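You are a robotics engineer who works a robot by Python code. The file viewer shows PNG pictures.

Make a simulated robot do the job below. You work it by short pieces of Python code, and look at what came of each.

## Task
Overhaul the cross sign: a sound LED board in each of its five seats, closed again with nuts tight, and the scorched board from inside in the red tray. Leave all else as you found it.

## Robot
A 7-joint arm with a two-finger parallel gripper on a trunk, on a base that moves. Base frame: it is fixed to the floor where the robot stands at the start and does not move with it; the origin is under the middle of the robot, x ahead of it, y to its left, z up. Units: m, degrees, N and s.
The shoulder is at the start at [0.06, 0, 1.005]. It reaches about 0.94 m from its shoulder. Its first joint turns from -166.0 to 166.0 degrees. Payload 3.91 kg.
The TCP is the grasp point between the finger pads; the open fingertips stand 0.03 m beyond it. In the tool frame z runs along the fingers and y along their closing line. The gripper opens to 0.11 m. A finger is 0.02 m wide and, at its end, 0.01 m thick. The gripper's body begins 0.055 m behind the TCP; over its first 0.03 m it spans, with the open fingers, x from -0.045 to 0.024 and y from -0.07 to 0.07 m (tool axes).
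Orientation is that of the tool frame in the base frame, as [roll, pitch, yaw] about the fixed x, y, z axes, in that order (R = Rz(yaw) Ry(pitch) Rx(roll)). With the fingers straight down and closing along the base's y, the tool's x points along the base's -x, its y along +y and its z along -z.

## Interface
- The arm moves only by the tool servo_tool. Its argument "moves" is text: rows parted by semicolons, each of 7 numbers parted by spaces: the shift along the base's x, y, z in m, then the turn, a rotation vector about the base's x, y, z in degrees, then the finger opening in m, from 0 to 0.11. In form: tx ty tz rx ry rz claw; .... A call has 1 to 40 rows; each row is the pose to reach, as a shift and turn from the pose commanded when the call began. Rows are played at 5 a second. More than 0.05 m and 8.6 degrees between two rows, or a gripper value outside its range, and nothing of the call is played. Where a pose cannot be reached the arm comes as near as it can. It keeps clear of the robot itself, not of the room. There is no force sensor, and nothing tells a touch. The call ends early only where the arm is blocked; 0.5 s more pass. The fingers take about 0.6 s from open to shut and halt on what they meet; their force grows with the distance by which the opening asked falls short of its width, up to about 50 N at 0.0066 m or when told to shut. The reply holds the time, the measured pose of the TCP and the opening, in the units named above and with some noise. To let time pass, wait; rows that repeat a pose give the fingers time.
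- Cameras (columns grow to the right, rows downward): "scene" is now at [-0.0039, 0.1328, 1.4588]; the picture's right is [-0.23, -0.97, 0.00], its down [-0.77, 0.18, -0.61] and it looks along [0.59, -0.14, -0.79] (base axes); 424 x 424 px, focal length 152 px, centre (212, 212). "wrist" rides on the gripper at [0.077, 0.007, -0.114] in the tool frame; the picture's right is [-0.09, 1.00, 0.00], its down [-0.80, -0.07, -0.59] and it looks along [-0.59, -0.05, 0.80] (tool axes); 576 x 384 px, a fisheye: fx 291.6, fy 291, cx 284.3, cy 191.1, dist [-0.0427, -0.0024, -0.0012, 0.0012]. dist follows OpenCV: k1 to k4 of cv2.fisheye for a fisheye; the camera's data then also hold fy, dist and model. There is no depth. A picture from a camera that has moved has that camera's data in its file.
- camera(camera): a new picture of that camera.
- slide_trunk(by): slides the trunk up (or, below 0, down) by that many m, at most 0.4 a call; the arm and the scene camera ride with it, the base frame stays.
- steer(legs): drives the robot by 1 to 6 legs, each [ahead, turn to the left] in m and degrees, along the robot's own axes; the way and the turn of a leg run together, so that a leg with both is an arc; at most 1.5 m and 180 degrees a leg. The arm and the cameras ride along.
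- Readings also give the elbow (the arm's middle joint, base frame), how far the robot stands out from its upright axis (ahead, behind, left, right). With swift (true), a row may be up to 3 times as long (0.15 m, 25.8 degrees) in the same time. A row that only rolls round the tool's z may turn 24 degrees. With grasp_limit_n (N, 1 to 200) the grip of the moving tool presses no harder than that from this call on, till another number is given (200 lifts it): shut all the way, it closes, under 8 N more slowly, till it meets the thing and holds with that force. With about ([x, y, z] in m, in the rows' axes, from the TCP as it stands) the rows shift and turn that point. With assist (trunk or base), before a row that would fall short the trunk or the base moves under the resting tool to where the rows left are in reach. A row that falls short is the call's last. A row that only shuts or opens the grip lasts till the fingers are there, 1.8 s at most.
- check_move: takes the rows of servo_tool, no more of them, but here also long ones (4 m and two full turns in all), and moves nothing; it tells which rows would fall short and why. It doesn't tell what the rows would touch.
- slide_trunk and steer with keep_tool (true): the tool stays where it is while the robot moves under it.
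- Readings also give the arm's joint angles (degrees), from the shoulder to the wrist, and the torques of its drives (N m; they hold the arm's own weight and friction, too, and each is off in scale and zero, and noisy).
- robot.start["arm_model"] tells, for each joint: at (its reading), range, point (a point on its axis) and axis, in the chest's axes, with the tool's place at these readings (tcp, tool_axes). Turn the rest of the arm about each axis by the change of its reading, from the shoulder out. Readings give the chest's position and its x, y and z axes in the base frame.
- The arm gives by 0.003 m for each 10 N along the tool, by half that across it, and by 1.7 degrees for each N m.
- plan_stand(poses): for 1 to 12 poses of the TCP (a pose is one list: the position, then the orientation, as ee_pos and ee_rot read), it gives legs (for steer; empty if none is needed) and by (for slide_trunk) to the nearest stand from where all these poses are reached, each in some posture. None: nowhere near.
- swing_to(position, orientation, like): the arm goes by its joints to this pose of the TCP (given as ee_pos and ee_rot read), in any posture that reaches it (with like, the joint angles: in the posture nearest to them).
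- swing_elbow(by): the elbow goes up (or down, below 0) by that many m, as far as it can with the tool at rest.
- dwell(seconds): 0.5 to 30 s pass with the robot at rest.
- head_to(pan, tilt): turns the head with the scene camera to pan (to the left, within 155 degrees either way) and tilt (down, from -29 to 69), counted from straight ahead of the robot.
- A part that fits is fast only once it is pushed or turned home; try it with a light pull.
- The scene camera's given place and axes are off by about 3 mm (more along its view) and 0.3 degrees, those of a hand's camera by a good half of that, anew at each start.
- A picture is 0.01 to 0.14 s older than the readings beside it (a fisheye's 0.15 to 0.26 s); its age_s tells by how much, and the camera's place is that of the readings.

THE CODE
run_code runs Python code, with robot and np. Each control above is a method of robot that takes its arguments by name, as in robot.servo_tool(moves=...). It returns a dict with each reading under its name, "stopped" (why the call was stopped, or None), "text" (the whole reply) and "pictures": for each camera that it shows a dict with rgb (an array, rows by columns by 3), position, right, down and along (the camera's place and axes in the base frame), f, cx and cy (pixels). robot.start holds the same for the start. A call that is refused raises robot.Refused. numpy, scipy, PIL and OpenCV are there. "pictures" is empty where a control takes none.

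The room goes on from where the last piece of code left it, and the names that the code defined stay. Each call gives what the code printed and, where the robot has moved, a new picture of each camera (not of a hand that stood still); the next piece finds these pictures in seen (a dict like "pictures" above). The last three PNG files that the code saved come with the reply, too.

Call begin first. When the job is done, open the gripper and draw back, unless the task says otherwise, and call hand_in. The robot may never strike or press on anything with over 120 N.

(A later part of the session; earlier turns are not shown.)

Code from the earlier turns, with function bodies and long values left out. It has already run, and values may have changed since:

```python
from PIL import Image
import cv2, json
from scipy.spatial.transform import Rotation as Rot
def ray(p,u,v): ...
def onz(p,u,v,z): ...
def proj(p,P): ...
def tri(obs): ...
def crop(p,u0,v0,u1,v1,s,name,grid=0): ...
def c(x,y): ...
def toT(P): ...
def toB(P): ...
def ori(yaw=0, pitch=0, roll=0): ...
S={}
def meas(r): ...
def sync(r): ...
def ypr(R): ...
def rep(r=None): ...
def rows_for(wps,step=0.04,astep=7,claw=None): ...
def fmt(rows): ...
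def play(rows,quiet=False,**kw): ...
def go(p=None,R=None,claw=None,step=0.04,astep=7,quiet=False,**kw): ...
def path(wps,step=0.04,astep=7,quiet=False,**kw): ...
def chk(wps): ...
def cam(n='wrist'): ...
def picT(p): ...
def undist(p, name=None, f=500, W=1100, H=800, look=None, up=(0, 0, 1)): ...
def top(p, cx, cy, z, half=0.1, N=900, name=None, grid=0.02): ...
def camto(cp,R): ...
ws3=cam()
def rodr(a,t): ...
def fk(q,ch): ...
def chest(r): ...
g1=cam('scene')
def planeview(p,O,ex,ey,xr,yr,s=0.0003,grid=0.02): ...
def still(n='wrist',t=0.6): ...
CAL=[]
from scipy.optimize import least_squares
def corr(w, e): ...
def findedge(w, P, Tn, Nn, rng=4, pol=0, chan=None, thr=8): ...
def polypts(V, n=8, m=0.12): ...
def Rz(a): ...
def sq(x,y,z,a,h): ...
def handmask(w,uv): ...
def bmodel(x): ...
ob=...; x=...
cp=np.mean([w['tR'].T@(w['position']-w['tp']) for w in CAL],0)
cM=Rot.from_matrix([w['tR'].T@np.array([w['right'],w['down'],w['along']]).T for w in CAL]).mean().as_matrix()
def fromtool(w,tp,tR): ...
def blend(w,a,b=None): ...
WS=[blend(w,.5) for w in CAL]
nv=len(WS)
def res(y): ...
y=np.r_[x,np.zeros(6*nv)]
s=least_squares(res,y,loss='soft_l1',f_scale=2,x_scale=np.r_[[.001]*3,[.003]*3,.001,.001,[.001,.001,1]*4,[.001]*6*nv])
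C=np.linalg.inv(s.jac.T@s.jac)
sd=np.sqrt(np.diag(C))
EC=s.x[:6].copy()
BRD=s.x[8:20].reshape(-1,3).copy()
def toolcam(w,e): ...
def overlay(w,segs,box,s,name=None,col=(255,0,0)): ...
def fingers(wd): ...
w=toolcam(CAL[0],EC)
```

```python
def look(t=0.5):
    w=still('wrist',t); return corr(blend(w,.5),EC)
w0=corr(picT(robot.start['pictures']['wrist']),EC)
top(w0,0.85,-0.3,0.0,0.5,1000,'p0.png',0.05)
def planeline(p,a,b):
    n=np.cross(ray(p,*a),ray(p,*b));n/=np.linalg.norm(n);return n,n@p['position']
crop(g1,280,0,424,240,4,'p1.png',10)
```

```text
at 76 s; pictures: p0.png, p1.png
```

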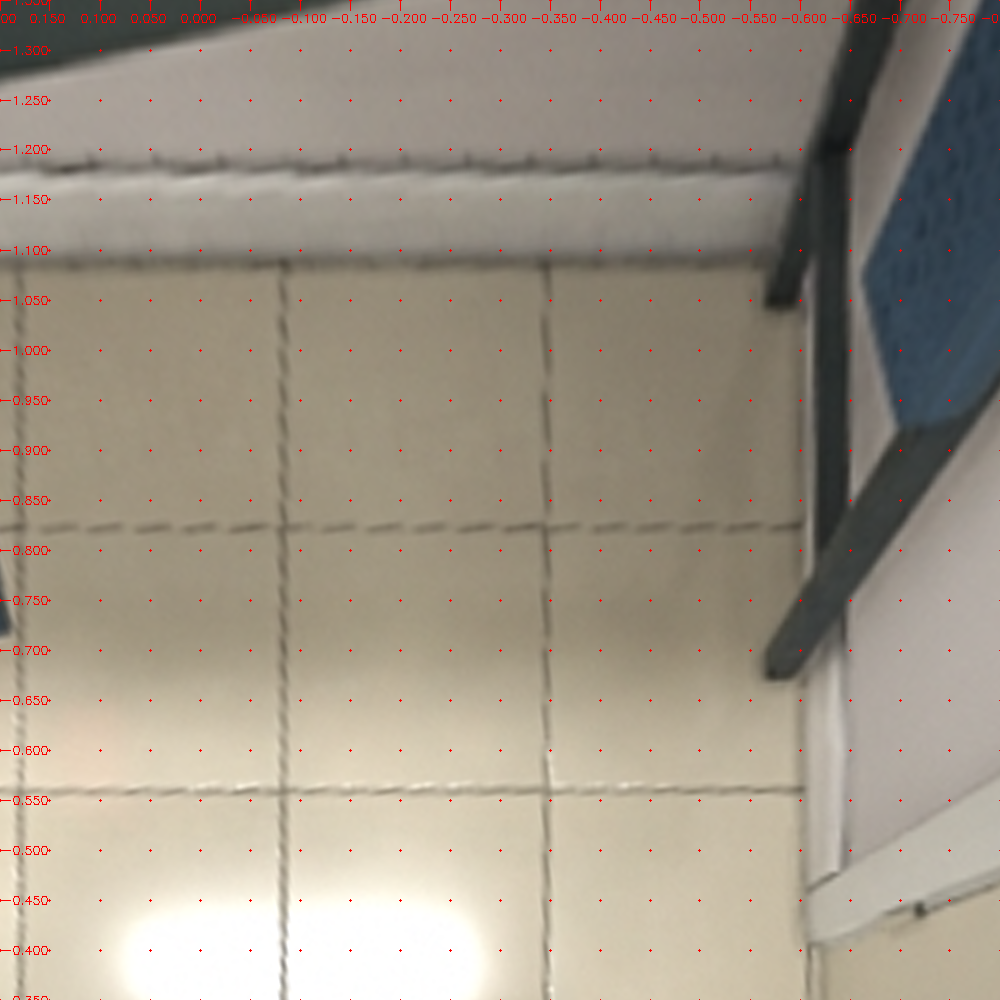

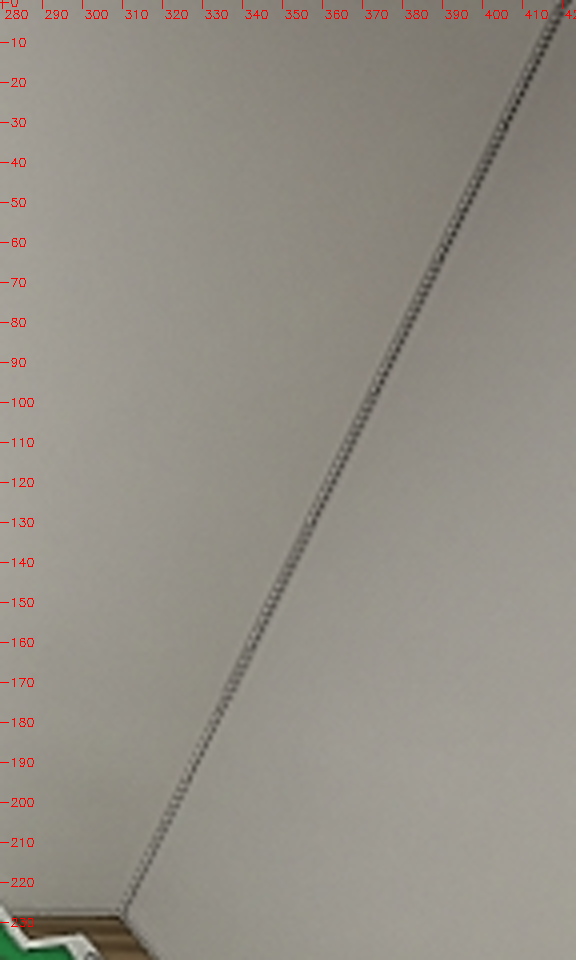

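```python
go((0.62,0.0,1.15),ori(0,0))
r=robot.steer(legs=[[0,-40],[0.215,0],[0,40.2]]); sync(r); rep(r); print(chest(r), r['robot x, y, heading'])
robot.head_to(pan=-25,tilt=55)
```

```text
t 77.5 p [ 0.6195 -0.0009  1.1491] ypr [-0.  -0.   0.3] err [-0.5 -0.9 -0.9] w 0.1095 q [41.8, 0.2, 42.2, 121.3, 0.2, 58.4, -0.1] tq [-1.12, -6.58, 0.63, -6.55, -0.16, 0.07, 0.03] stop None
t 83.0 p [ 0.7819 -0.1348  1.1499] ypr [ 0.4 -0.1  0.2] err [0. 0. 0.] w 0.1095 q [41.6, 0.3, 42.2, 121.1, 0.0, 58.6, 0.2] tq [-0.57, -6.68, 0.16, -6.21, -0.05, -0.04, -0.02] stop None
(array([ 0.3652, -0.1389,  1.1249]), array([[ 1.    ,  0.0008, -0.    ],
       [-0.0008,  1.    ,  0.0001],
       [ 0.    , -0.0001,  1.    ]])) [0.3218, -0.2179, -13.3]
at 84 s; pictures: scene, wrist
```

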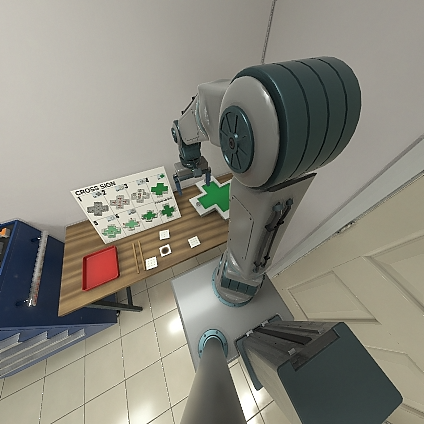

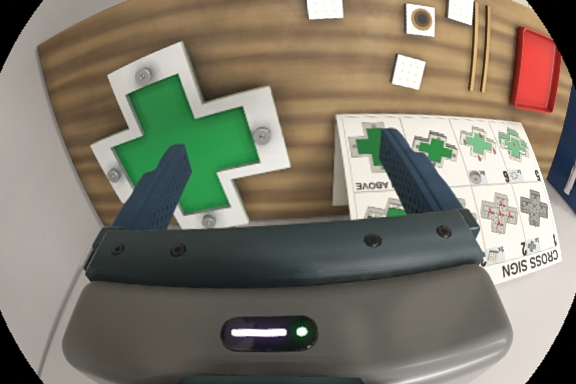

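```python
SV=[]
for pos,R in [((0.80,-0.32,1.08),ori(7.5,8)),((0.82,-0.33,0.99),ori(7.5,8)),((0.92,-0.31,1.0),ori(7.5,8)),((0.89,-0.22,1.02),ori(-82.5,5)),((0.90,-0.36,1.02),ori(60,5)),((0.86,-0.30,1.05),ori(30,0))]:
    go(pos,R,astep=8); SV.append(look())
def cross(a,b,z=0):
    # a half length, b half width; ccw
    q=np.array([[a,-b],[a,b],[b,b]]);L=[]
    for k in range(4): L.append(np.c_[q,np.zeros(3)]@Rz(90*k).T)
    V=np.vstack(L);V[:,2]=z;return V
def place(V,x,y,z,a): return V@Rz(a).T+[x,y,z]
def smodel(x):
    o=polypts(place(cross(x[4],x[5]),*x[:4]),6); i=polypts(place(cross(x[6],x[7]),*x[:4]),6)
    return np.vstack([o[0],i[0]]),np.vstack([o[1],i[1]]),np.vstack([o[2],-i[2]])
def fitviews(WS,model,x0,xs,rngs=(6,3,2),pol=-1,chan=None,thr=12,sig=0.4,mask=True,prior=None,verbose=True):
    x=np.array(x0,float);k=len(x);d=np.zeros((len(WS),6))
    for rng in rngs:
        ob=[]
        for w,e in zip(WS,d):
            uv,n,ok=findedge(corr(w,e),*model(x),rng=rng,pol=pol,chan=chan,thr=thr)
            if mask: ok&=handmask(w,uv)
            ob.append((uv,n,ok))
        def res(y):
            P=model(y[:k])[0];d=y[k:].reshape(-1,6)
            L=[((proj(corr(w,e),P)-uv)*n).sum(1)[ok]/sig for w,e,(uv,n,ok) in zip(WS,d,ob)]+[(d[:,:3]/0.0005).ravel(),(d[:,3:]/0.001).ravel()]
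            if prior is not None: L.append(prior(y[:k]))
            return np.concatenate(L)
        s=least_squares(res,np.r_[x,d.ravel()],loss='soft_l1',f_scale=1.5,x_scale=np.r_[xs,[.001]*d.size]); x=s.x[:k]; d=s.x[k:].reshape(-1,6)
    if verbose: print('n',[int(o[2].sum()) for o in ob],'rms',np.sqrt((s.fun**2).mean()).round(2),'x',x)
    return x,[corr(w,e) for w,e in zip(WS,d)]
xs,SV2=fitviews(SV,smodel,[0.907,-0.314,0.873,7.5,0.167,0.068,0.123,0.048],[.001,.001,.001,1,.001,.001,.001,.001],rngs=(8,5,3,2),chan=(0.5,0,0.5))
def closed(V): return np.vstack([V,V[:1]])
sg=[closed(place(cross(xs[4],xs[5]),*xs[:4])),closed(place(cross(xs[6],xs[7]),*xs[:4]))]
Image.fromarray(np.vstack([np.hstack([overlay(SV2[2*i+j],sg,(80,0,500,230),2) for j in(0,1)]) for i in range(3)])).save('p0.png')
```

```text
t 85.9 p [ 0.7992 -0.3213  1.0799] ypr [7.2 8.2 0.1] err [-0.8 -1.3 -0.1] w 0.1095 q [54.4, 12.5, 29.1, 121.3, -2.1, 40.9, -32.1] tq [-1.0, -11.29, 1.01, -5.51, -0.14, -0.27, 0.02] stop None
t 87.5 p [ 0.8195 -0.33    0.9894] ypr [7.2 8.2 0.1] err [-0.5  0.  -0.6] w 0.1095 q [49.2, 25.4, 25.1, 121.8, -12.1, 28.6, -24.0] tq [-0.12, -14.17, 2.09, -4.26, -0.04, -0.24, 0.04] stop None
t 89.0 p [ 0.9204 -0.3106  1.0016] ypr [7.2 8.1 0.1] err [ 0.4 -0.6  1.6] w 0.1095 q [37.8, 33.2, 22.5, 104.6, -13.7, 37.8, -16.4] tq [-0.39, -17.61, 2.56, -5.23, -0.11, -0.23, -0.03] stop None
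t 92.3 p [ 0.8896 -0.2207  1.0194] ypr [-82.8   5.3  -0.1] err [-0.4 -0.7 -0.6] w 0.1095 q [4.4, 25.7, -4.2, 110.7, -4.9, 42.4, 78.1] tq [-0.51, -15.62, 0.14, -5.59, -0.17, 0.02, -0.03] stop None
t 96.8 p [ 0.9003 -0.3605  1.0192] ypr [60.1  5.   0.2] err [ 0.3 -0.5 -0.8] w 0.1095 q [52.0, 37.1, 34.9, 98.6, -19.7, 50.9, -70.5] tq [-0.92, -17.51, 3.41, -5.23, -0.06, -0.16, 0.06] stop None
t 98.5 p [ 0.8593 -0.3009  1.0512] ypr [29.7  0.3  0.1] err [-0.7 -0.9  1.2] w 0.1095 q [42.8, 24.6, 27.7, 109.6, -14.5, 49.1, -37.4] tq [-0.23, -14.7, 2.49, -5.66, -0.03, 0.06, -0.01] stop None
n [47, 40, 69, 42, 39, 46] rms 1.24 x [ 0.9044 -0.3118  0.872   8.3414  0.1687  0.0679  0.125   0.0494]
at 99 s; pictures: scene, wrist, p0.png
```

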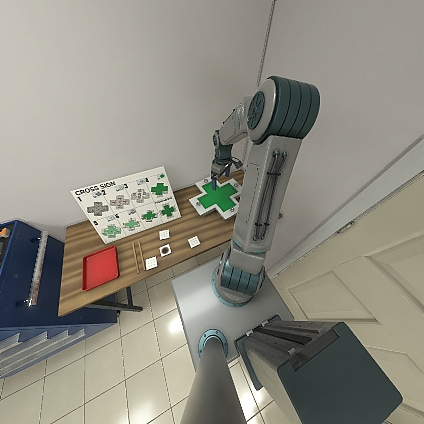

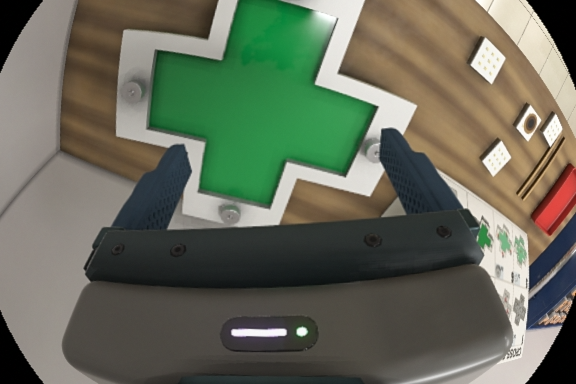

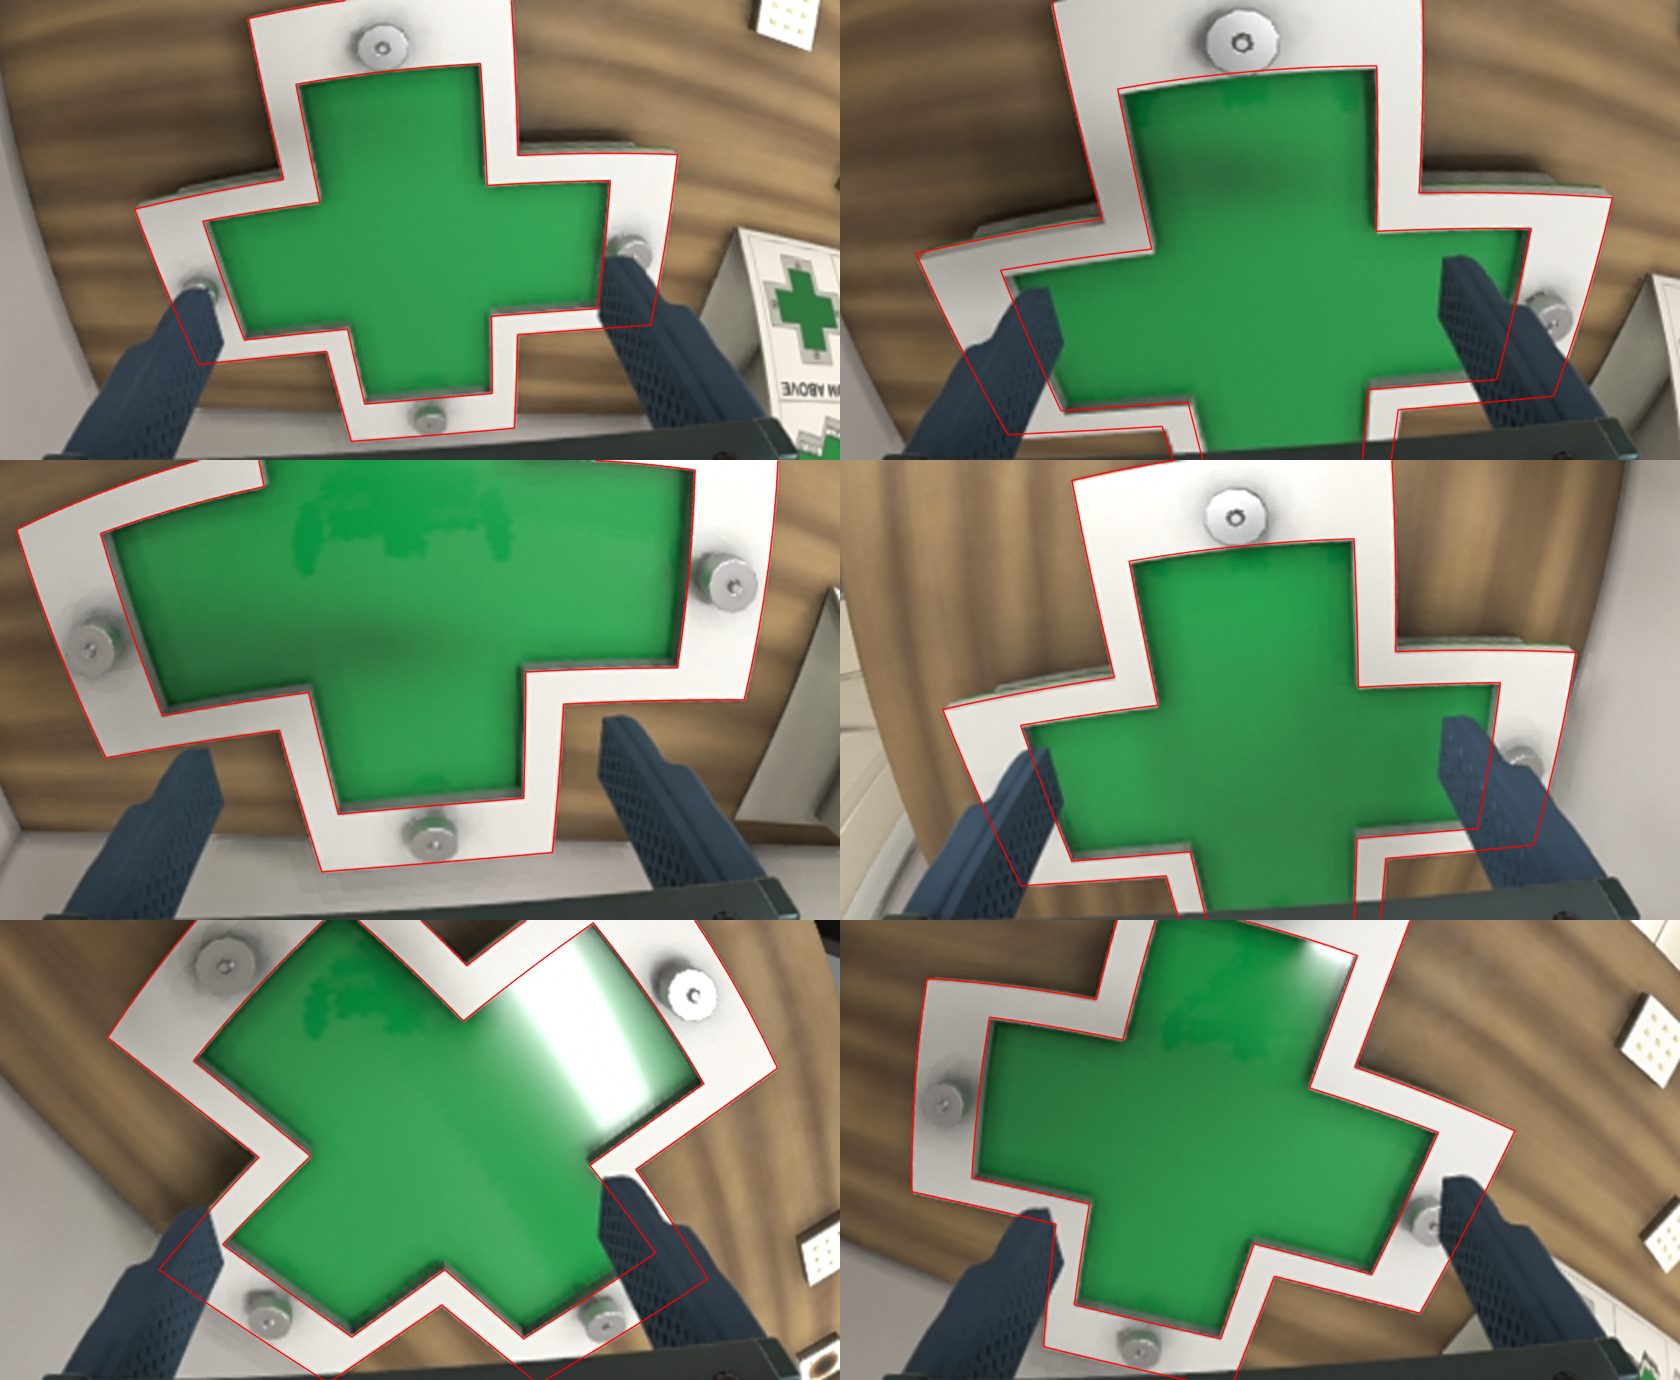

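```python
def handmask(w,uv,wd=None):
    wd=w.get('wd',0.11) if wd is None else wd
    m=np.zeros((384,576),np.uint8); tc=toolcam(w,EC)
    for sg in(-1,1):
        P=np.array([[a,sg*(wd/2+b),c] for a in(-.01,.01) for b,c in((0,.03),(.011,.03),(0,-.05),(.015,-.05),(.015,.005))])
        cv2.fillConvexPoly(m,cv2.convexHull(proj(tc,P).round().astype(np.int32)),1)
    cv2.fillPoly(m,[np.array([[100,226],[470,205],[520,300],[520,384],[55,384],[60,300]])],1)
    m=cv2.dilate(m,np.ones((9,9),np.uint8))
    yy,xx=np.mgrid[:384,:576]; m[np.hypot(xx-284,yy-191)>285]=1
    u=np.clip(uv[:,0].round().astype(int),0,575);v=np.clip(uv[:,1].round().astype(int),0,383)
    return m[v,u]==0
xs,SV2=fitviews(SV,smodel,xs,[.001,.001,.001,1,.001,.001,.001,.001],rngs=(3,2),chan=(0.5,0,0.5))
def px(k,x,y): return (SV2[k],80+(x-840*(k%2)+.5)/2-.5,(y-460*(k//2)+.5)/2-.5)
obs={'near':[px(0,382,48),px(1,1242,43),px(4,693,995)],'left':[px(2,735,587),px(3,1235,517),px(4,605,1327),px(1,1553,322)],'far':[px(0,429,422),px(2,434,845),px(4,268,1323),px(5,1137,1351)],'right':[px(2,90,652),px(4,224,967),px(5,944,1106)]}
for k,o in obs.items():
    X,e=tri(o);print(k,X,(X-xs[:3])@Rz(xs[3]),e)
w3=corr(ws3,EC)
sg=[closed(place(cross(xs[4],xs[5]),xs[0],xs[1],z,xs[3])) for z in(xs[2],)]
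overlay(w3,sg,(170,40,470,200),5,'p0.png')
ex=Rz(xs[3])[:,0];ey=Rz(xs[3])[:,1];C0=np.array([xs[0],xs[1],0])
a=planeview(w3,C0-xs[4]*ex,-ey,np.array([0,0,-1.]),(-0.08,0.08),(-0.90,-0.80),0.00015,0.01)
b=planeview(w3,C0-0.142*ex,-ey,np.array([0,0,-1.]),(-0.08,0.08),(-0.90,-0.86),0.00015,0.01)
Image.fromarray(np.vstack([a,b])).save('p1.png')
```

```text
n [114, 77, 92, 85, 89, 106] rms 0.55 x [ 0.9043 -0.3117  0.8732  8.3908  0.1679  0.0675  0.1243  0.0489]
near [ 0.7653 -0.3322  0.8873] [-0.1406 -0.0001  0.0141] [[0.2, 0.0], [-0.3, -0.0], [0.0, -0.0]]
left [ 0.8838 -0.1717  0.886 ] [0.0001 0.1415 0.0127] [[-0.7, -0.6], [0.3, -0.9], [0.8, -0.2], [-0.5, 1.1]]
far [ 1.043  -0.2921  0.8859] [ 0.1401 -0.0009  0.0127] [[0.1, 1.0], [-1.0, -0.5], [0.2, -1.2], [1.0, 0.5]]
right [ 0.9255 -0.4503  0.8869] [ 0.0008 -0.1403  0.0137] [[0.3, -0.5], [-0.0, 0.4], [-0.5, 0.0]]
at 99 s; pictures: p0.png, p1.png
```

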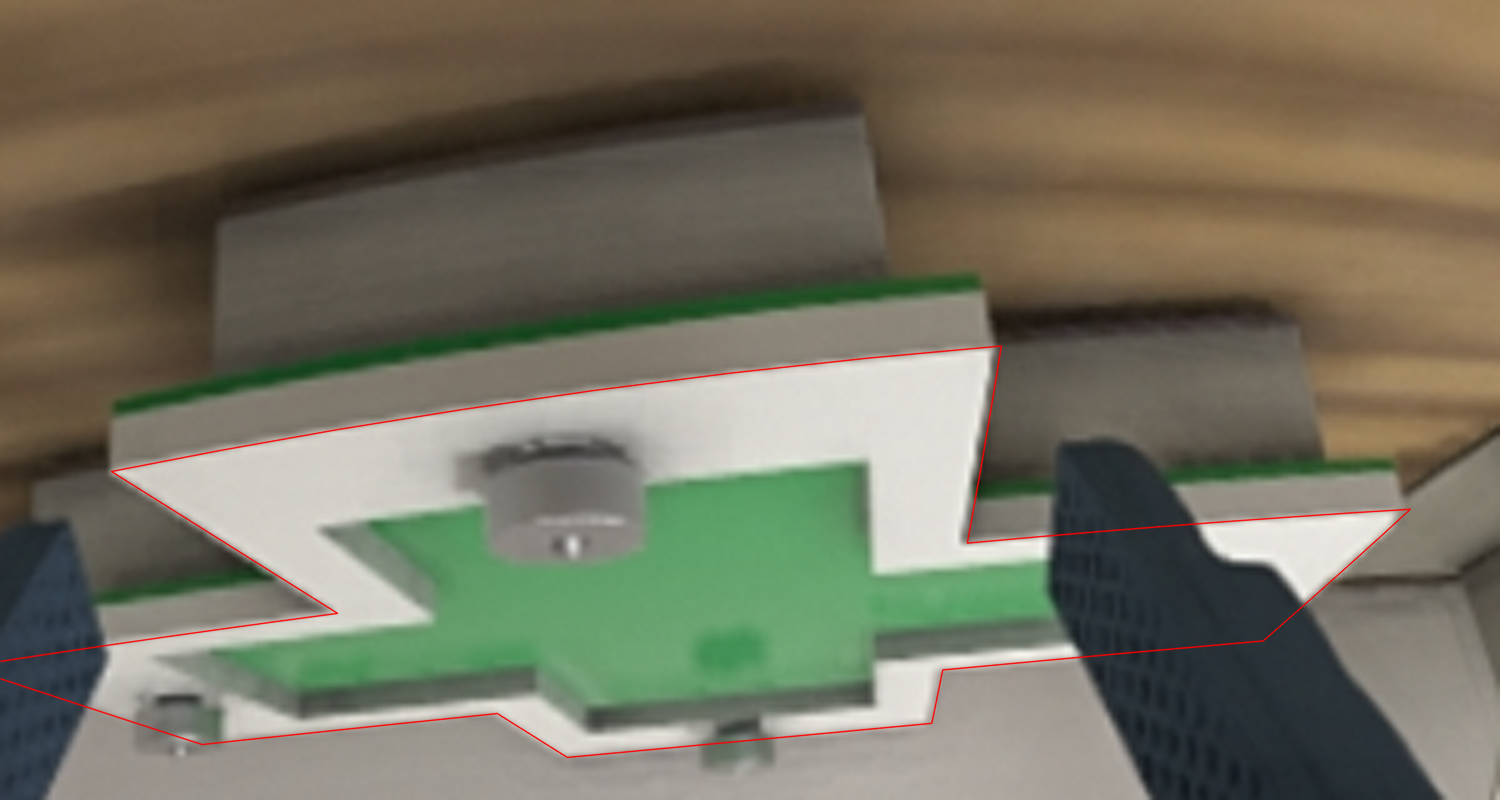

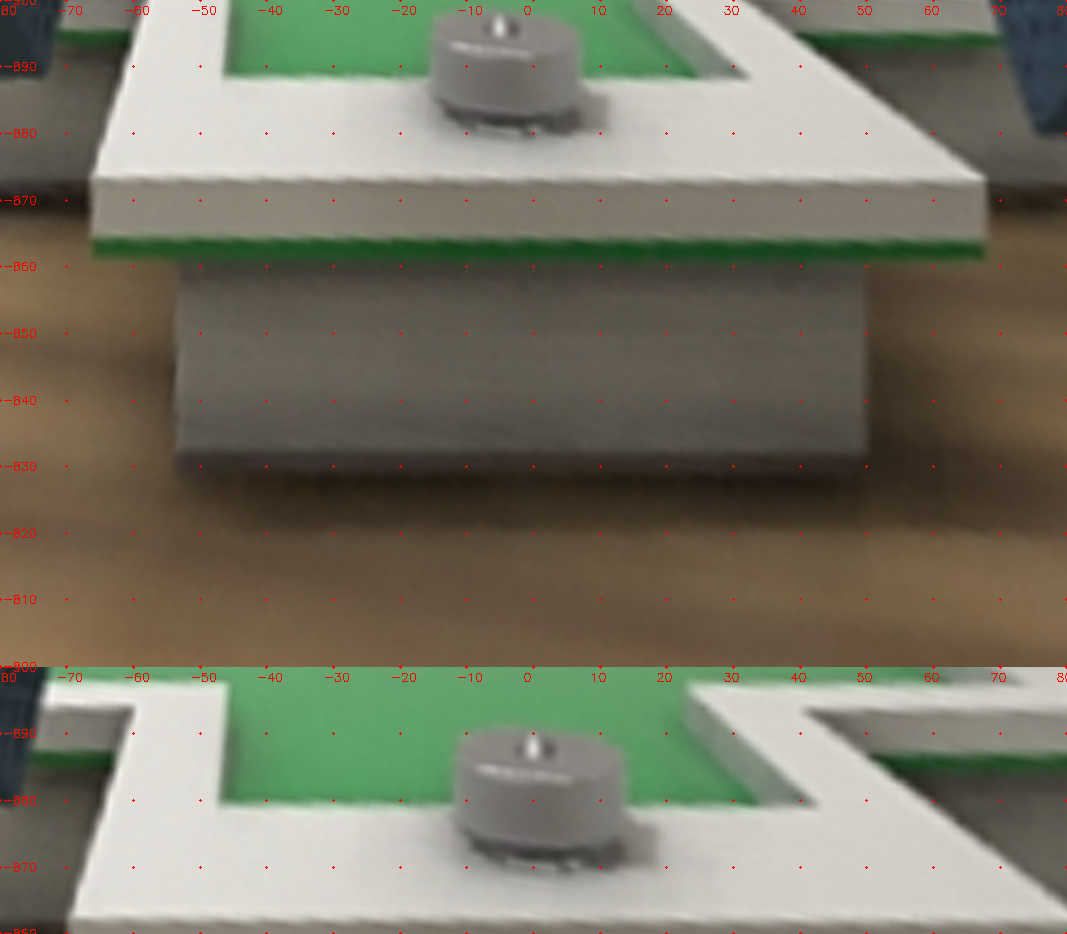

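```python
SG=xs.copy()
def SP(a,b,z): return np.array([SG[0],SG[1],0])+Rz(SG[3])@[a,b,0]+[0,0,z]
NUT={'near':SP(-.1405,0,0),'left':SP(0,.1405,0),'far':SP(.1405,0,0),'right':SP(0,-.1405,0)}
print(NUT)
def look(t=0.5):
    w=still('wrist',t); b=blend(w,.5)
    tR=np.array([b['right'],b['down'],b['along']]).T@cM.T; tp=b['position']-tR@cp
    q=corr(b,EC); q['tp'],q['tR']=tp,tR; q['wd']=S['r']['gripper_width']; return q
def precise(p,R=None,claw=None,n=3,tol=0.0006,step=0.03,mask=(1,1,1)):
    p=np.array(p,float); go(p,R,claw,step=step,quiet=True)
    for i in range(n):
        w=look(); e=(p-w['tp'])*mask
        if np.abs(e).max()<tol: break
        if np.abs(e).max()>0.006: print('large error',e); break
        go(S['p']+0.8*e,quiet=True)
    else: w=look()
    print('at',w['tp'],'err',((w['tp']-p)*1000).round(1),'ypr',ypr(w['tR']).round(1),'q',S['r']['joint angles'],'w',w['wd']); return w
def circ(c,r,z=None,n=24):
    t=np.linspace(0,2*np.pi,n+1); c=np.array(c,float)
    return np.c_[c[0]+r*np.cos(t),c[1]+r*np.sin(t),np.full(n+1,c[2] if z is None else z)]
N=NUT['near']
path([((0.80,-0.33,1.0),ori(0,0)),(N+[0,0,0.95],ori(-150,0),0.045)],astep=8)
w=precise(N+[0,0,0.925])
overlay(w,[circ(N,0.013,0.887),circ(N,0.003,0.889)],(200,60,380,210),6,'p0.png')
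```

```text
{'near': array([ 0.7653, -0.3322,  0.    ]), 'left': array([ 0.8838, -0.1727,  0.    ]), 'far': array([ 1.0433, -0.2912,  0.    ]), 'right': array([ 0.9248, -0.4507,  0.    ])}
t 103.9 p [ 0.7651 -0.3337  0.9507] ypr [-150.3    0.1   -0.1] err [-0.2 -1.5  0.7] w 0.0452 q [13.3, 27.2, -18.8, 127.0, 18.0, 28.3, 104.1] tq [-0.89, -14.08, -1.37, -3.7, -0.07, -0.09, 0.01] stop None
at [ 0.7644 -0.3315  0.9244] err [-1.   0.6 -0.6] ypr [-150.2    0.1   -0.1] q [16.3, 30.4, -15.3, 127.4, 18.8, 24.4, 103.3] w 0.0452
at 108 s; pictures: scene, wrist, p0.png
```

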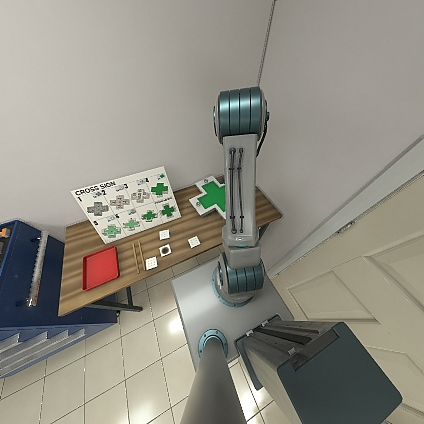

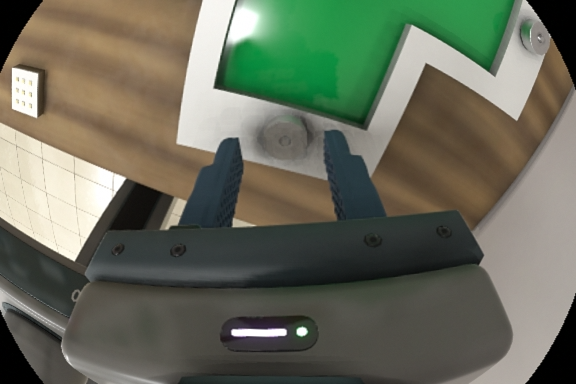

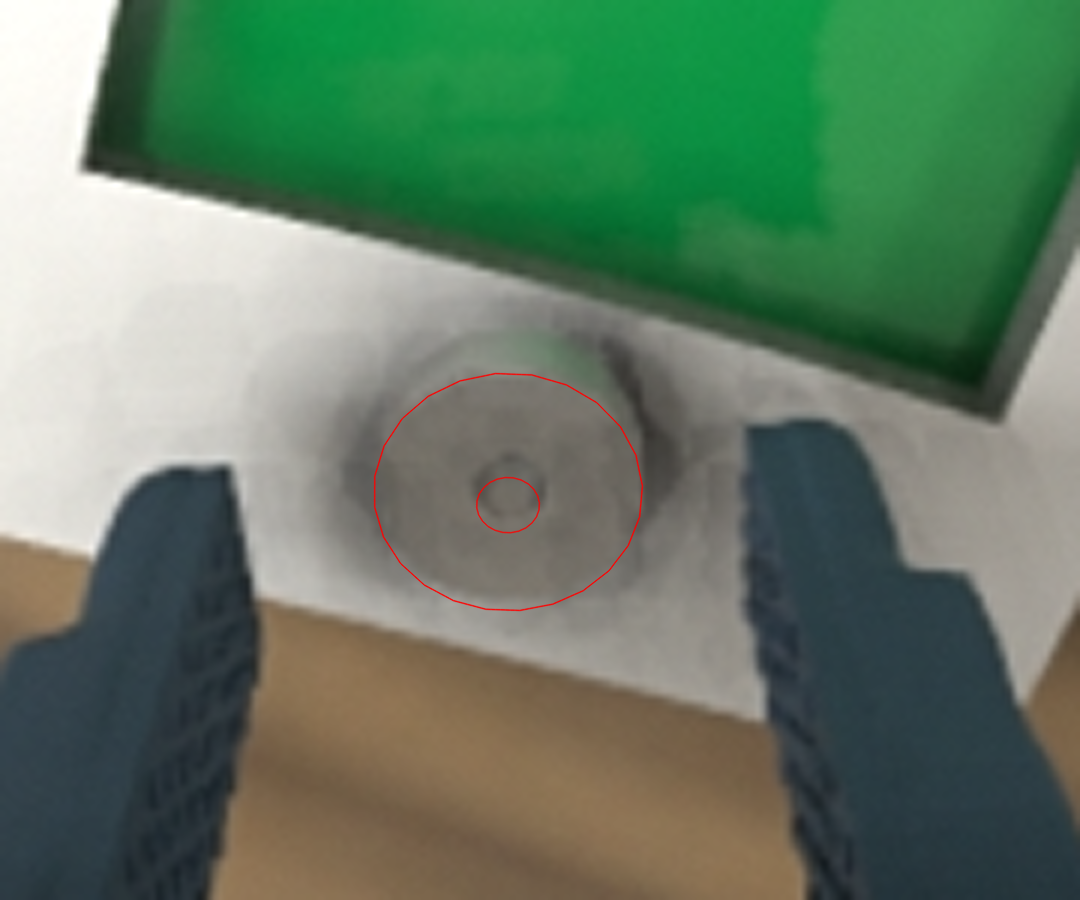

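```python
def signfit(WS,verbose=True,rngs=(6,3,2)):
    m=lambda x: smodel(np.r_[x,SG[4:]])
    x,_=fitviews(WS,m,SG[:4],[.001,.001,.001,1],rngs=rngs,chan=(0.5,0,0.5),verbose=False,prior=lambda x:np.array([(x[2]-SG[2])/0.0005]))
    if verbose: print('sign shift mm/deg',((x[:3]-SG[:3])*1000).round(1),round(x[3]-SG[3],2))
    return x
def grip(c,n=1,**kw): return play([(S['p'],S['R'],c)]*n,**kw)
w=precise(N+[0,0,0.905],n=2); signfit([w])
grip(0.0,2)
w=look(); print(w['tp']-N); a=w['rgb']
for k in range(3):
    go(None,Rz(15)@S['R'],astep=5)
w=look(); signfit([w]); print(w['tp']-N)
Image.fromarray(np.hstack([a[60:220,180:400],w['rgb'][60:220,180:400]])).resize((1320,480),Image.BICUBIC).save('p0.png')
```

```text
at [ 0.7649 -0.332   0.9057] err [-0.4  0.1  0.7] ypr [-150.2    0.1   -0.1] q [17.8, 33.3, -13.6, 127.2, 20.4, 21.6, 101.8] w 0.0452
sign shift mm/deg [1.2 0.1 0.9] -0.01
t 111.7 p [ 0.7654 -0.3325  0.9061] ypr [-150.1    0.1   -0.1] err [ 0.1 -1.   1.3] w 0.0236 q [17.8, 33.3, -13.6, 127.2, 20.3, 21.6, 101.7] tq [-0.52, -15.41, -0.48, -1.93, -0.03, 0.21, 0.04] stop None
[-0.0001 -0.0003  0.9057]
t 113.2 p [ 0.7662 -0.3323  0.9038] ypr [-135.3    0.1    0.1] err [ 1.  -0.8 -1. ] w 0.0232 q [20.4, 33.0, -10.4, 127.3, 15.6, 20.8, 91.4] tq [-0.35, -15.11, -0.03, -1.34, -0.3, 0.62, -0.09] stop None
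t 114.2 p [ 0.7663 -0.3324  0.9038] ypr [-120.3    0.2    0. ] err [ 1.  -0.9 -1. ] w 0.0232 q [23.2, 32.7, -7.1, 127.4, 10.6, 20.3, 81.0] tq [-1.48, -14.56, 0.93, 0.12, -0.14, 1.24, -0.05] stop None
t 115.1 p [ 0.7665 -0.3325  0.9039] ypr [-105.1    0.2    0.1] err [ 1.3 -1.  -0.9] w 0.0232 q [26.0, 32.6, -3.9, 127.3, 5.5, 20.2, 70.6] tq [-1.83, -14.33, 1.5, -1.35, 0.02, 0.94, -0.06] stop None
sign shift mm/deg [1.4 0.4 0.2] -0.06
[ 0.0015 -0.0004  0.9044]
at 116 s; pictures: scene, wrist, p0.png
```

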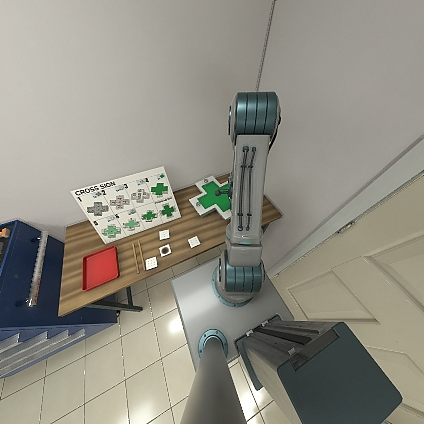

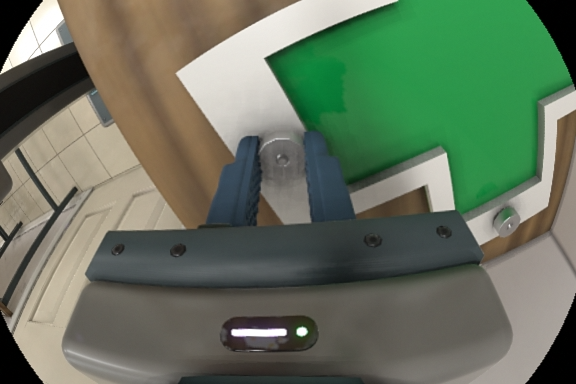

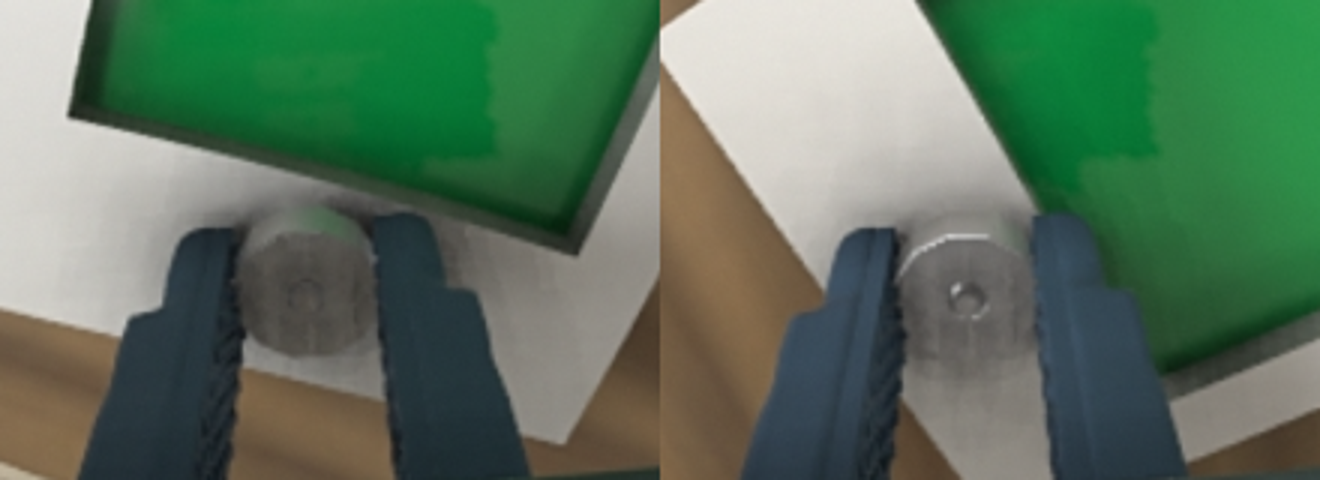

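```python
def spin(deg,dz=0,per=20,quiet=False,**kw):
    n=int(np.ceil(abs(deg)/per)); rows=[]
    for i in range(1,n+1): rows.append((S['p']+[0,0,dz*i/n],Rz(deg*i/n)@S['R'],S['claw']))
    k=max(1,int(160//abs(deg/n)))
    for j in range(0,n,k): r=play(rows[j:j+k],quiet=quiet or j+k<n,**kw)
    return r
def strip(ws,name='p0.png',box=(235,105,335,205),s=3,cols=5):
    L=[cv2.resize(np.ascontiguousarray(w['rgb'][box[1]:box[3],box[0]:box[2]]),None,fx=s,fy=s,interpolation=cv2.INTER_CUBIC) for w in ws]
    while len(L)%cols and len(L)>cols: L.append(L[0]*0)
    Image.fromarray(np.vstack([np.hstack(L[i:i+cols]) for i in range(0,len(L),cols)])).save(name)
go(S['p']+[0.0007,-0.0005,0.001],quiet=True)
ws=[w]
for k in range(4):
    spin(50,0.0003,per=12.5); w=look(); ws.append(w); print(w['tp']-N)
strip(ws)
```

```text
t 117.7 p [ 0.7669 -0.3328  0.9039] ypr [-55.2   0.3  -0. ] err [ 0.9 -0.8 -2.2] w 0.0232 q [36.3, 32.6, 8.0, 127.2, -12.6, 20.7, 37.3] tq [-1.85, -18.2, 2.03, -3.54, 0.11, -0.13, 0.08] stop None
[0.0017 0.0002 0.9047]
t 119.4 p [ 0.767  -0.3324  0.9041] ypr [-5.3  0.2 -0.1] err [ 1.1 -0.5 -2.3] w 0.0232 q [47.1, 34.2, 20.6, 127.4, -30.6, 22.8, 3.8] tq [-0.25, -16.82, 2.45, -2.41, -0.13, 0.44, -0.03] stop None
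[ 0.0008 -0.      0.905 ]
t 121.2 p [ 0.7657 -0.3306  0.9055] ypr [44.9  0.3 -0.2] err [-0.2  1.4 -1.2] w 0.0232 q [56.7, 37.0, 31.9, 127.3, -44.1, 26.9, -34.4] tq [0.84, -17.46, 3.1, -4.09, -0.47, 0.14, -0.03] stop None
[0.001  0.001  0.9053]
t 122.9 p [ 0.7671 -0.3331  0.9058] ypr [95.2  0.3 -0. ] err [ 1.2 -1.1 -1.2] w 0.0232 q [66.0, 41.5, 43.4, 127.1, -55.6, 33.2, -75.2] tq [-0.02, -17.23, 5.31, -2.97, -0.13, 0.44, 0.0] stop None
[ 0.0011 -0.0005  0.9062]
at 123 s; pictures: scene, wrist, p0.png
```

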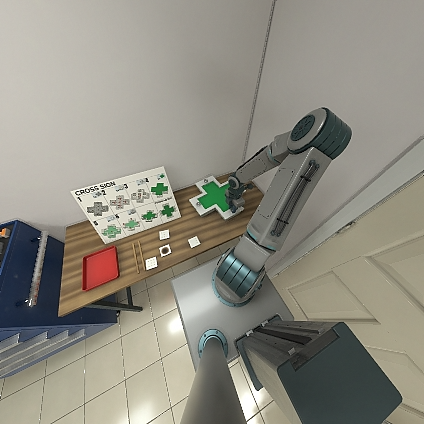

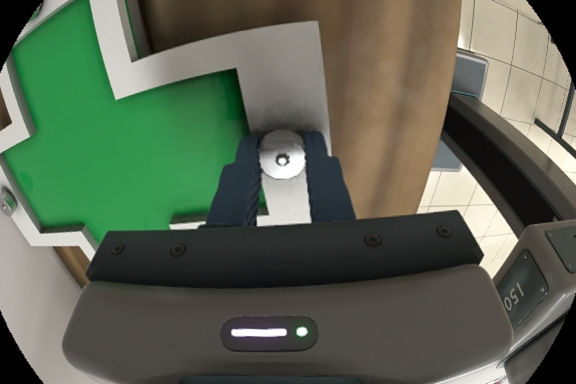

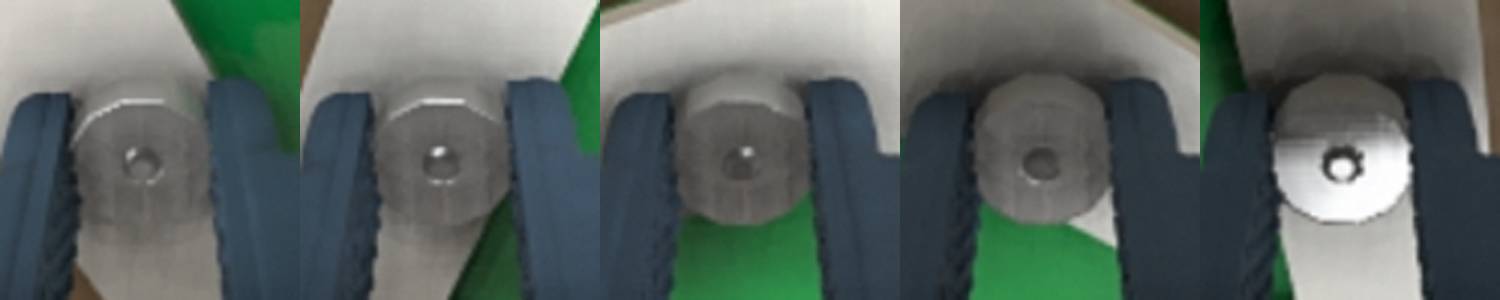

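```python
def pull(d=0.003):
    w0=look(); t0=np.array(S['r']['joint torques']); p0=S['p'].copy()
    go(p0+[0,0,d],quiet=True); w1=look(); t1=np.array(S['r']['joint torques'])
    print('pull: z',w0['tp'][2].round(4),'->',w1['tp'][2].round(4),'cmd',S['p'][2].round(4),'dF',force(t1-t0).round(1))
    return w0,w1,p0
def jac(r=None):
    r=r or S['r']; p,R,pts,axs=fk(r['joint angles'],chest(r))
    return np.vstack([np.cross(axs,p-pts).T,axs.T])
def force(dt):
    J=jac()[:3]; W=1/np.array([.6,.9,.6,.5,.15,.15,.05])
    return np.linalg.lstsq(J.T*W[:,None],dt*W,rcond=None)[0]   # force that the tool exerts
w0,w1,p0=pull(); go(p0,quiet=True)
signfit([w1])
```

```text
pull: z 0.9062 -> 0.9079 cmd 0.91 dF [-0.1 -1.   3.6]
sign shift mm/deg [ 1.7 -0.7  0.9] 0.01
at 125 s; pictures: scene, wrist
```

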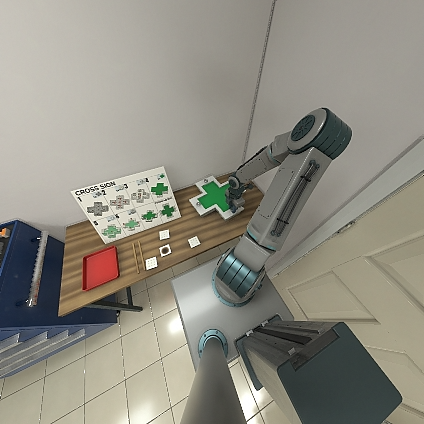

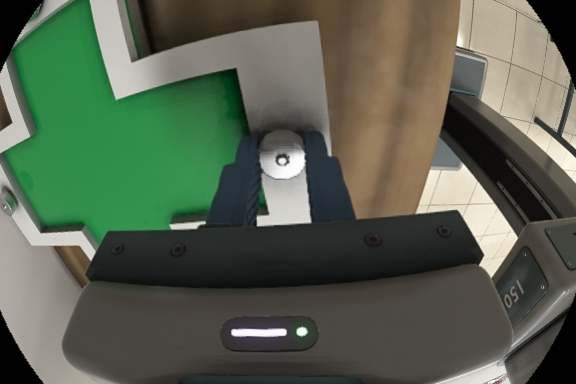

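```python
NC=N+[0.001,0,0]
grip(0.04,2,quiet=True); spin(-260,per=20,quiet=True)
w=precise(NC+[0,0,0.9065],n=2); ws=[w]
grip(0.0,2); w=look(); ws.append(w); print(w['tp']-N)
for k in range(4):
    spin(65,0.0006,per=13); w=look(); ws.append(w); print(w['tp']-N)
w0,w1,p0=pull(); ws.append(w1)
strip(ws,cols=4)
```

```text
at [ 0.7664 -0.3317  0.9067] err [0.1 0.5 0.2] ypr [-165.    -0.1    0.1] q [14.6, 33.4, -17.1, 127.4, 25.4, 22.3, 112.1] w 0.04
t 132.0 p [ 0.7667 -0.3317  0.9058] ypr [-165.    -0.     0.2] err [ 0.4  0.5 -0.7] w 0.0232 q [14.6, 33.5, -17.2, 127.3, 25.4, 22.2, 112.1] tq [-1.09, -15.23, -0.26, -1.55, -0.02, 0.37, -0.06] stop None
[ 0.0013 -0.0001  0.9067]
t 134.3 p [ 0.7666 -0.3315  0.906 ] ypr [-100.     0.3    0.1] err [ 0.2  0.7 -1.1] w 0.0232 q [28.0, 32.3, -1.6, 127.3, 1.7, 20.1, 69.0] tq [-0.43, -16.86, 0.07, -3.5, -0.03, -0.34, 0.03] stop None
[ 0.001  -0.0004  0.9065]
t 136.2 p [ 0.7663 -0.3317  0.9062] ypr [-34.9   0.3   0.1] err [-0.   0.5 -1.5] w 0.0232 q [40.5, 32.9, 12.8, 127.4, -19.6, 21.2, 23.4] tq [-0.47, -17.69, 1.73, -4.79, -0.17, -0.23, 0.04] stop None
[ 0.0009 -0.0001  0.9069]
t 138.1 p [ 0.7653 -0.3322  0.9063] ypr [30.1  0.1 -0.1] err [-1.  -0.1 -2. ] w 0.0232 q [54.2, 35.7, 28.8, 127.3, -40.1, 25.8, -23.3] tq [0.05, -18.26, 4.01, -4.76, -0.25, -0.23, -0.05] stop None
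[-0.0004  0.0001  0.9065]
t 140.0 p [ 0.7656 -0.3327  0.9065] ypr [95.   0.1  0. ] err [-0.7 -0.5 -2.4] w 0.0232 q [66.0, 41.2, 43.5, 127.2, -55.5, 33.3, -74.9] tq [-1.51, -17.42, 7.23, -4.49, -0.23, -0.46, -0.04] stop None
[ 0.0005 -0.0009  0.9071]
pull: z 0.9071 -> 0.9091 cmd 0.9119 dF [-1.1 -1.2  3.3]
at 142 s; pictures: scene, wrist, p0.png
```

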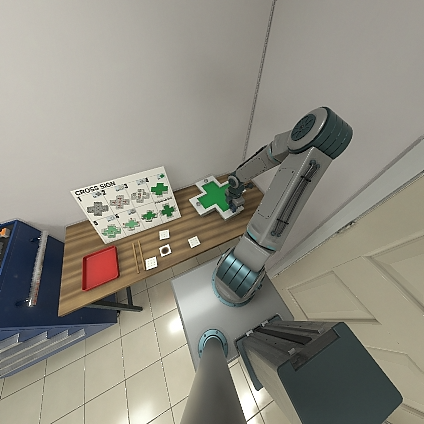

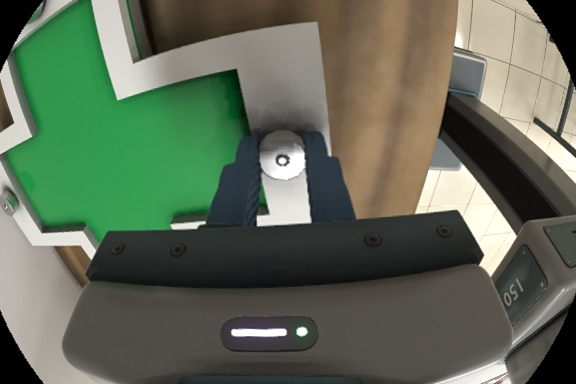

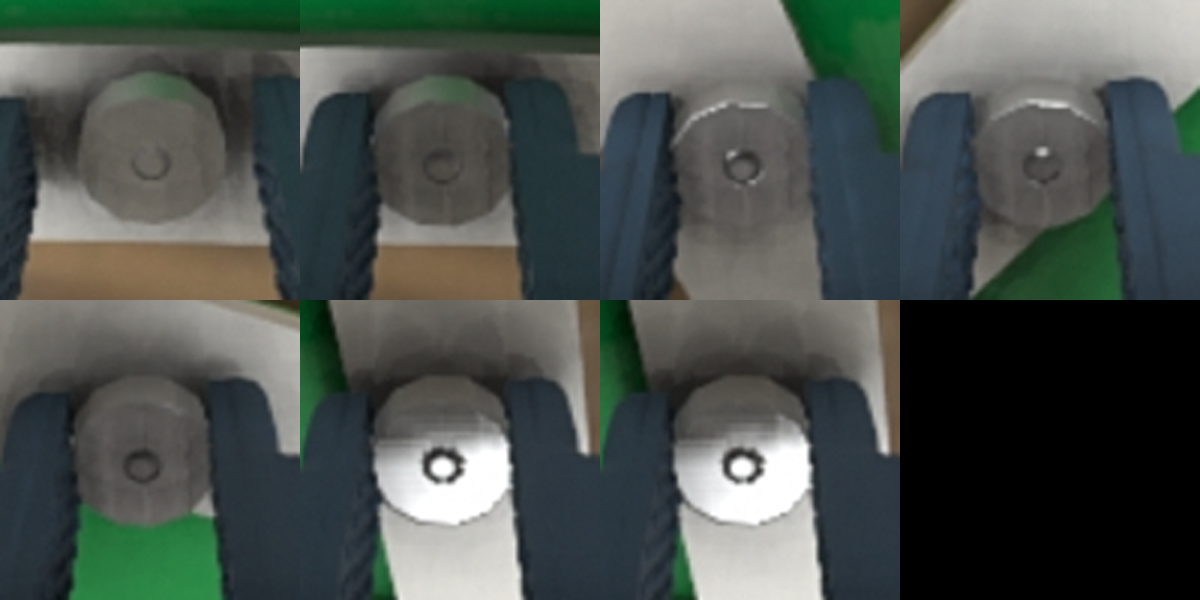

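```python
def shift(a,b,box):
    u0,v0,u1,v1=box
    A=a['rgb'][v0:v1,u0:u1].mean(2).astype(np.float32);B=b['rgb'][v0:v1,u0:u1].mean(2).astype(np.float32)
    M=np.eye(2,3,dtype=np.float32)
    try: cv2.findTransformECC(A,B,M,cv2.MOTION_TRANSLATION,(3,100,1e-5),None,3)
    except Exception as e: return None
    return M[:,2]
for nm,box,z in[('frame corner',(300,8,335,45),.873),('frame inner',(100,80,140,115),.873),('table',(350,20,470,200),.821),('nut',(265,135,300,180),.887),('right nut',(2,185,25,220),.887)]:
    c_=np.array([(box[0]+box[2])/2,(box[1]+box[3])/2]); P=onz(w0,*c_,z)
    print(nm,shift(w0,w1,box),'if fixed',proj(w1,P)-c_)
go(p0,quiet=True)
```

```text
frame corner [0.0152 0.0077] if fixed [ 0.0138 -0.4423]
frame inner [ 0.2321 -0.0766] if fixed [ 1.7041 -0.6635]
table [-1.2214 -1.2425] if fixed [-0.885  -1.4706]
nut [-0.1005 -0.0473] if fixed [ 0.912 -1.967]
right nut [ 0.5257 -0.3931] if fixed [ 0.9919 -0.0414]
at 142 s; pictures: scene, wrist
```

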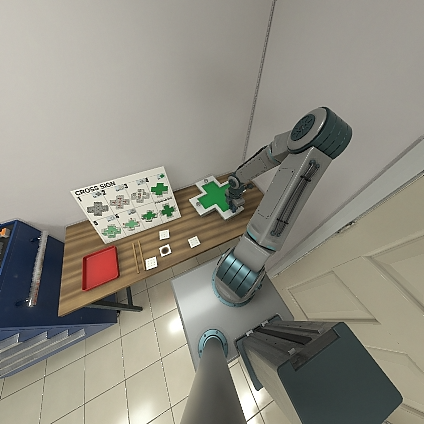

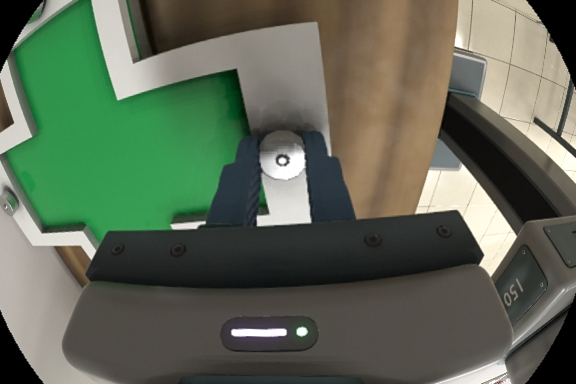

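```python
CW=[corr(blend(w,.5),EC) for w in CAL]
ZT=0.821
a=top(CW[0],0.77,0.30,ZT+0.01,0.2,800,None,0.02); b=top(CW[5],0.75,0.0,ZT,0.2,800,None,0.02)
Image.fromarray(np.hstack([a,b])).save('p0.png')
crop(CW[0],440,20,576,200,5,'p1.png',10); crop(CW[6],440,20,576,200,5,'p2.png',10)
```

```text
at 142 s; pictures: p0.png, p1.png, p2.png
```

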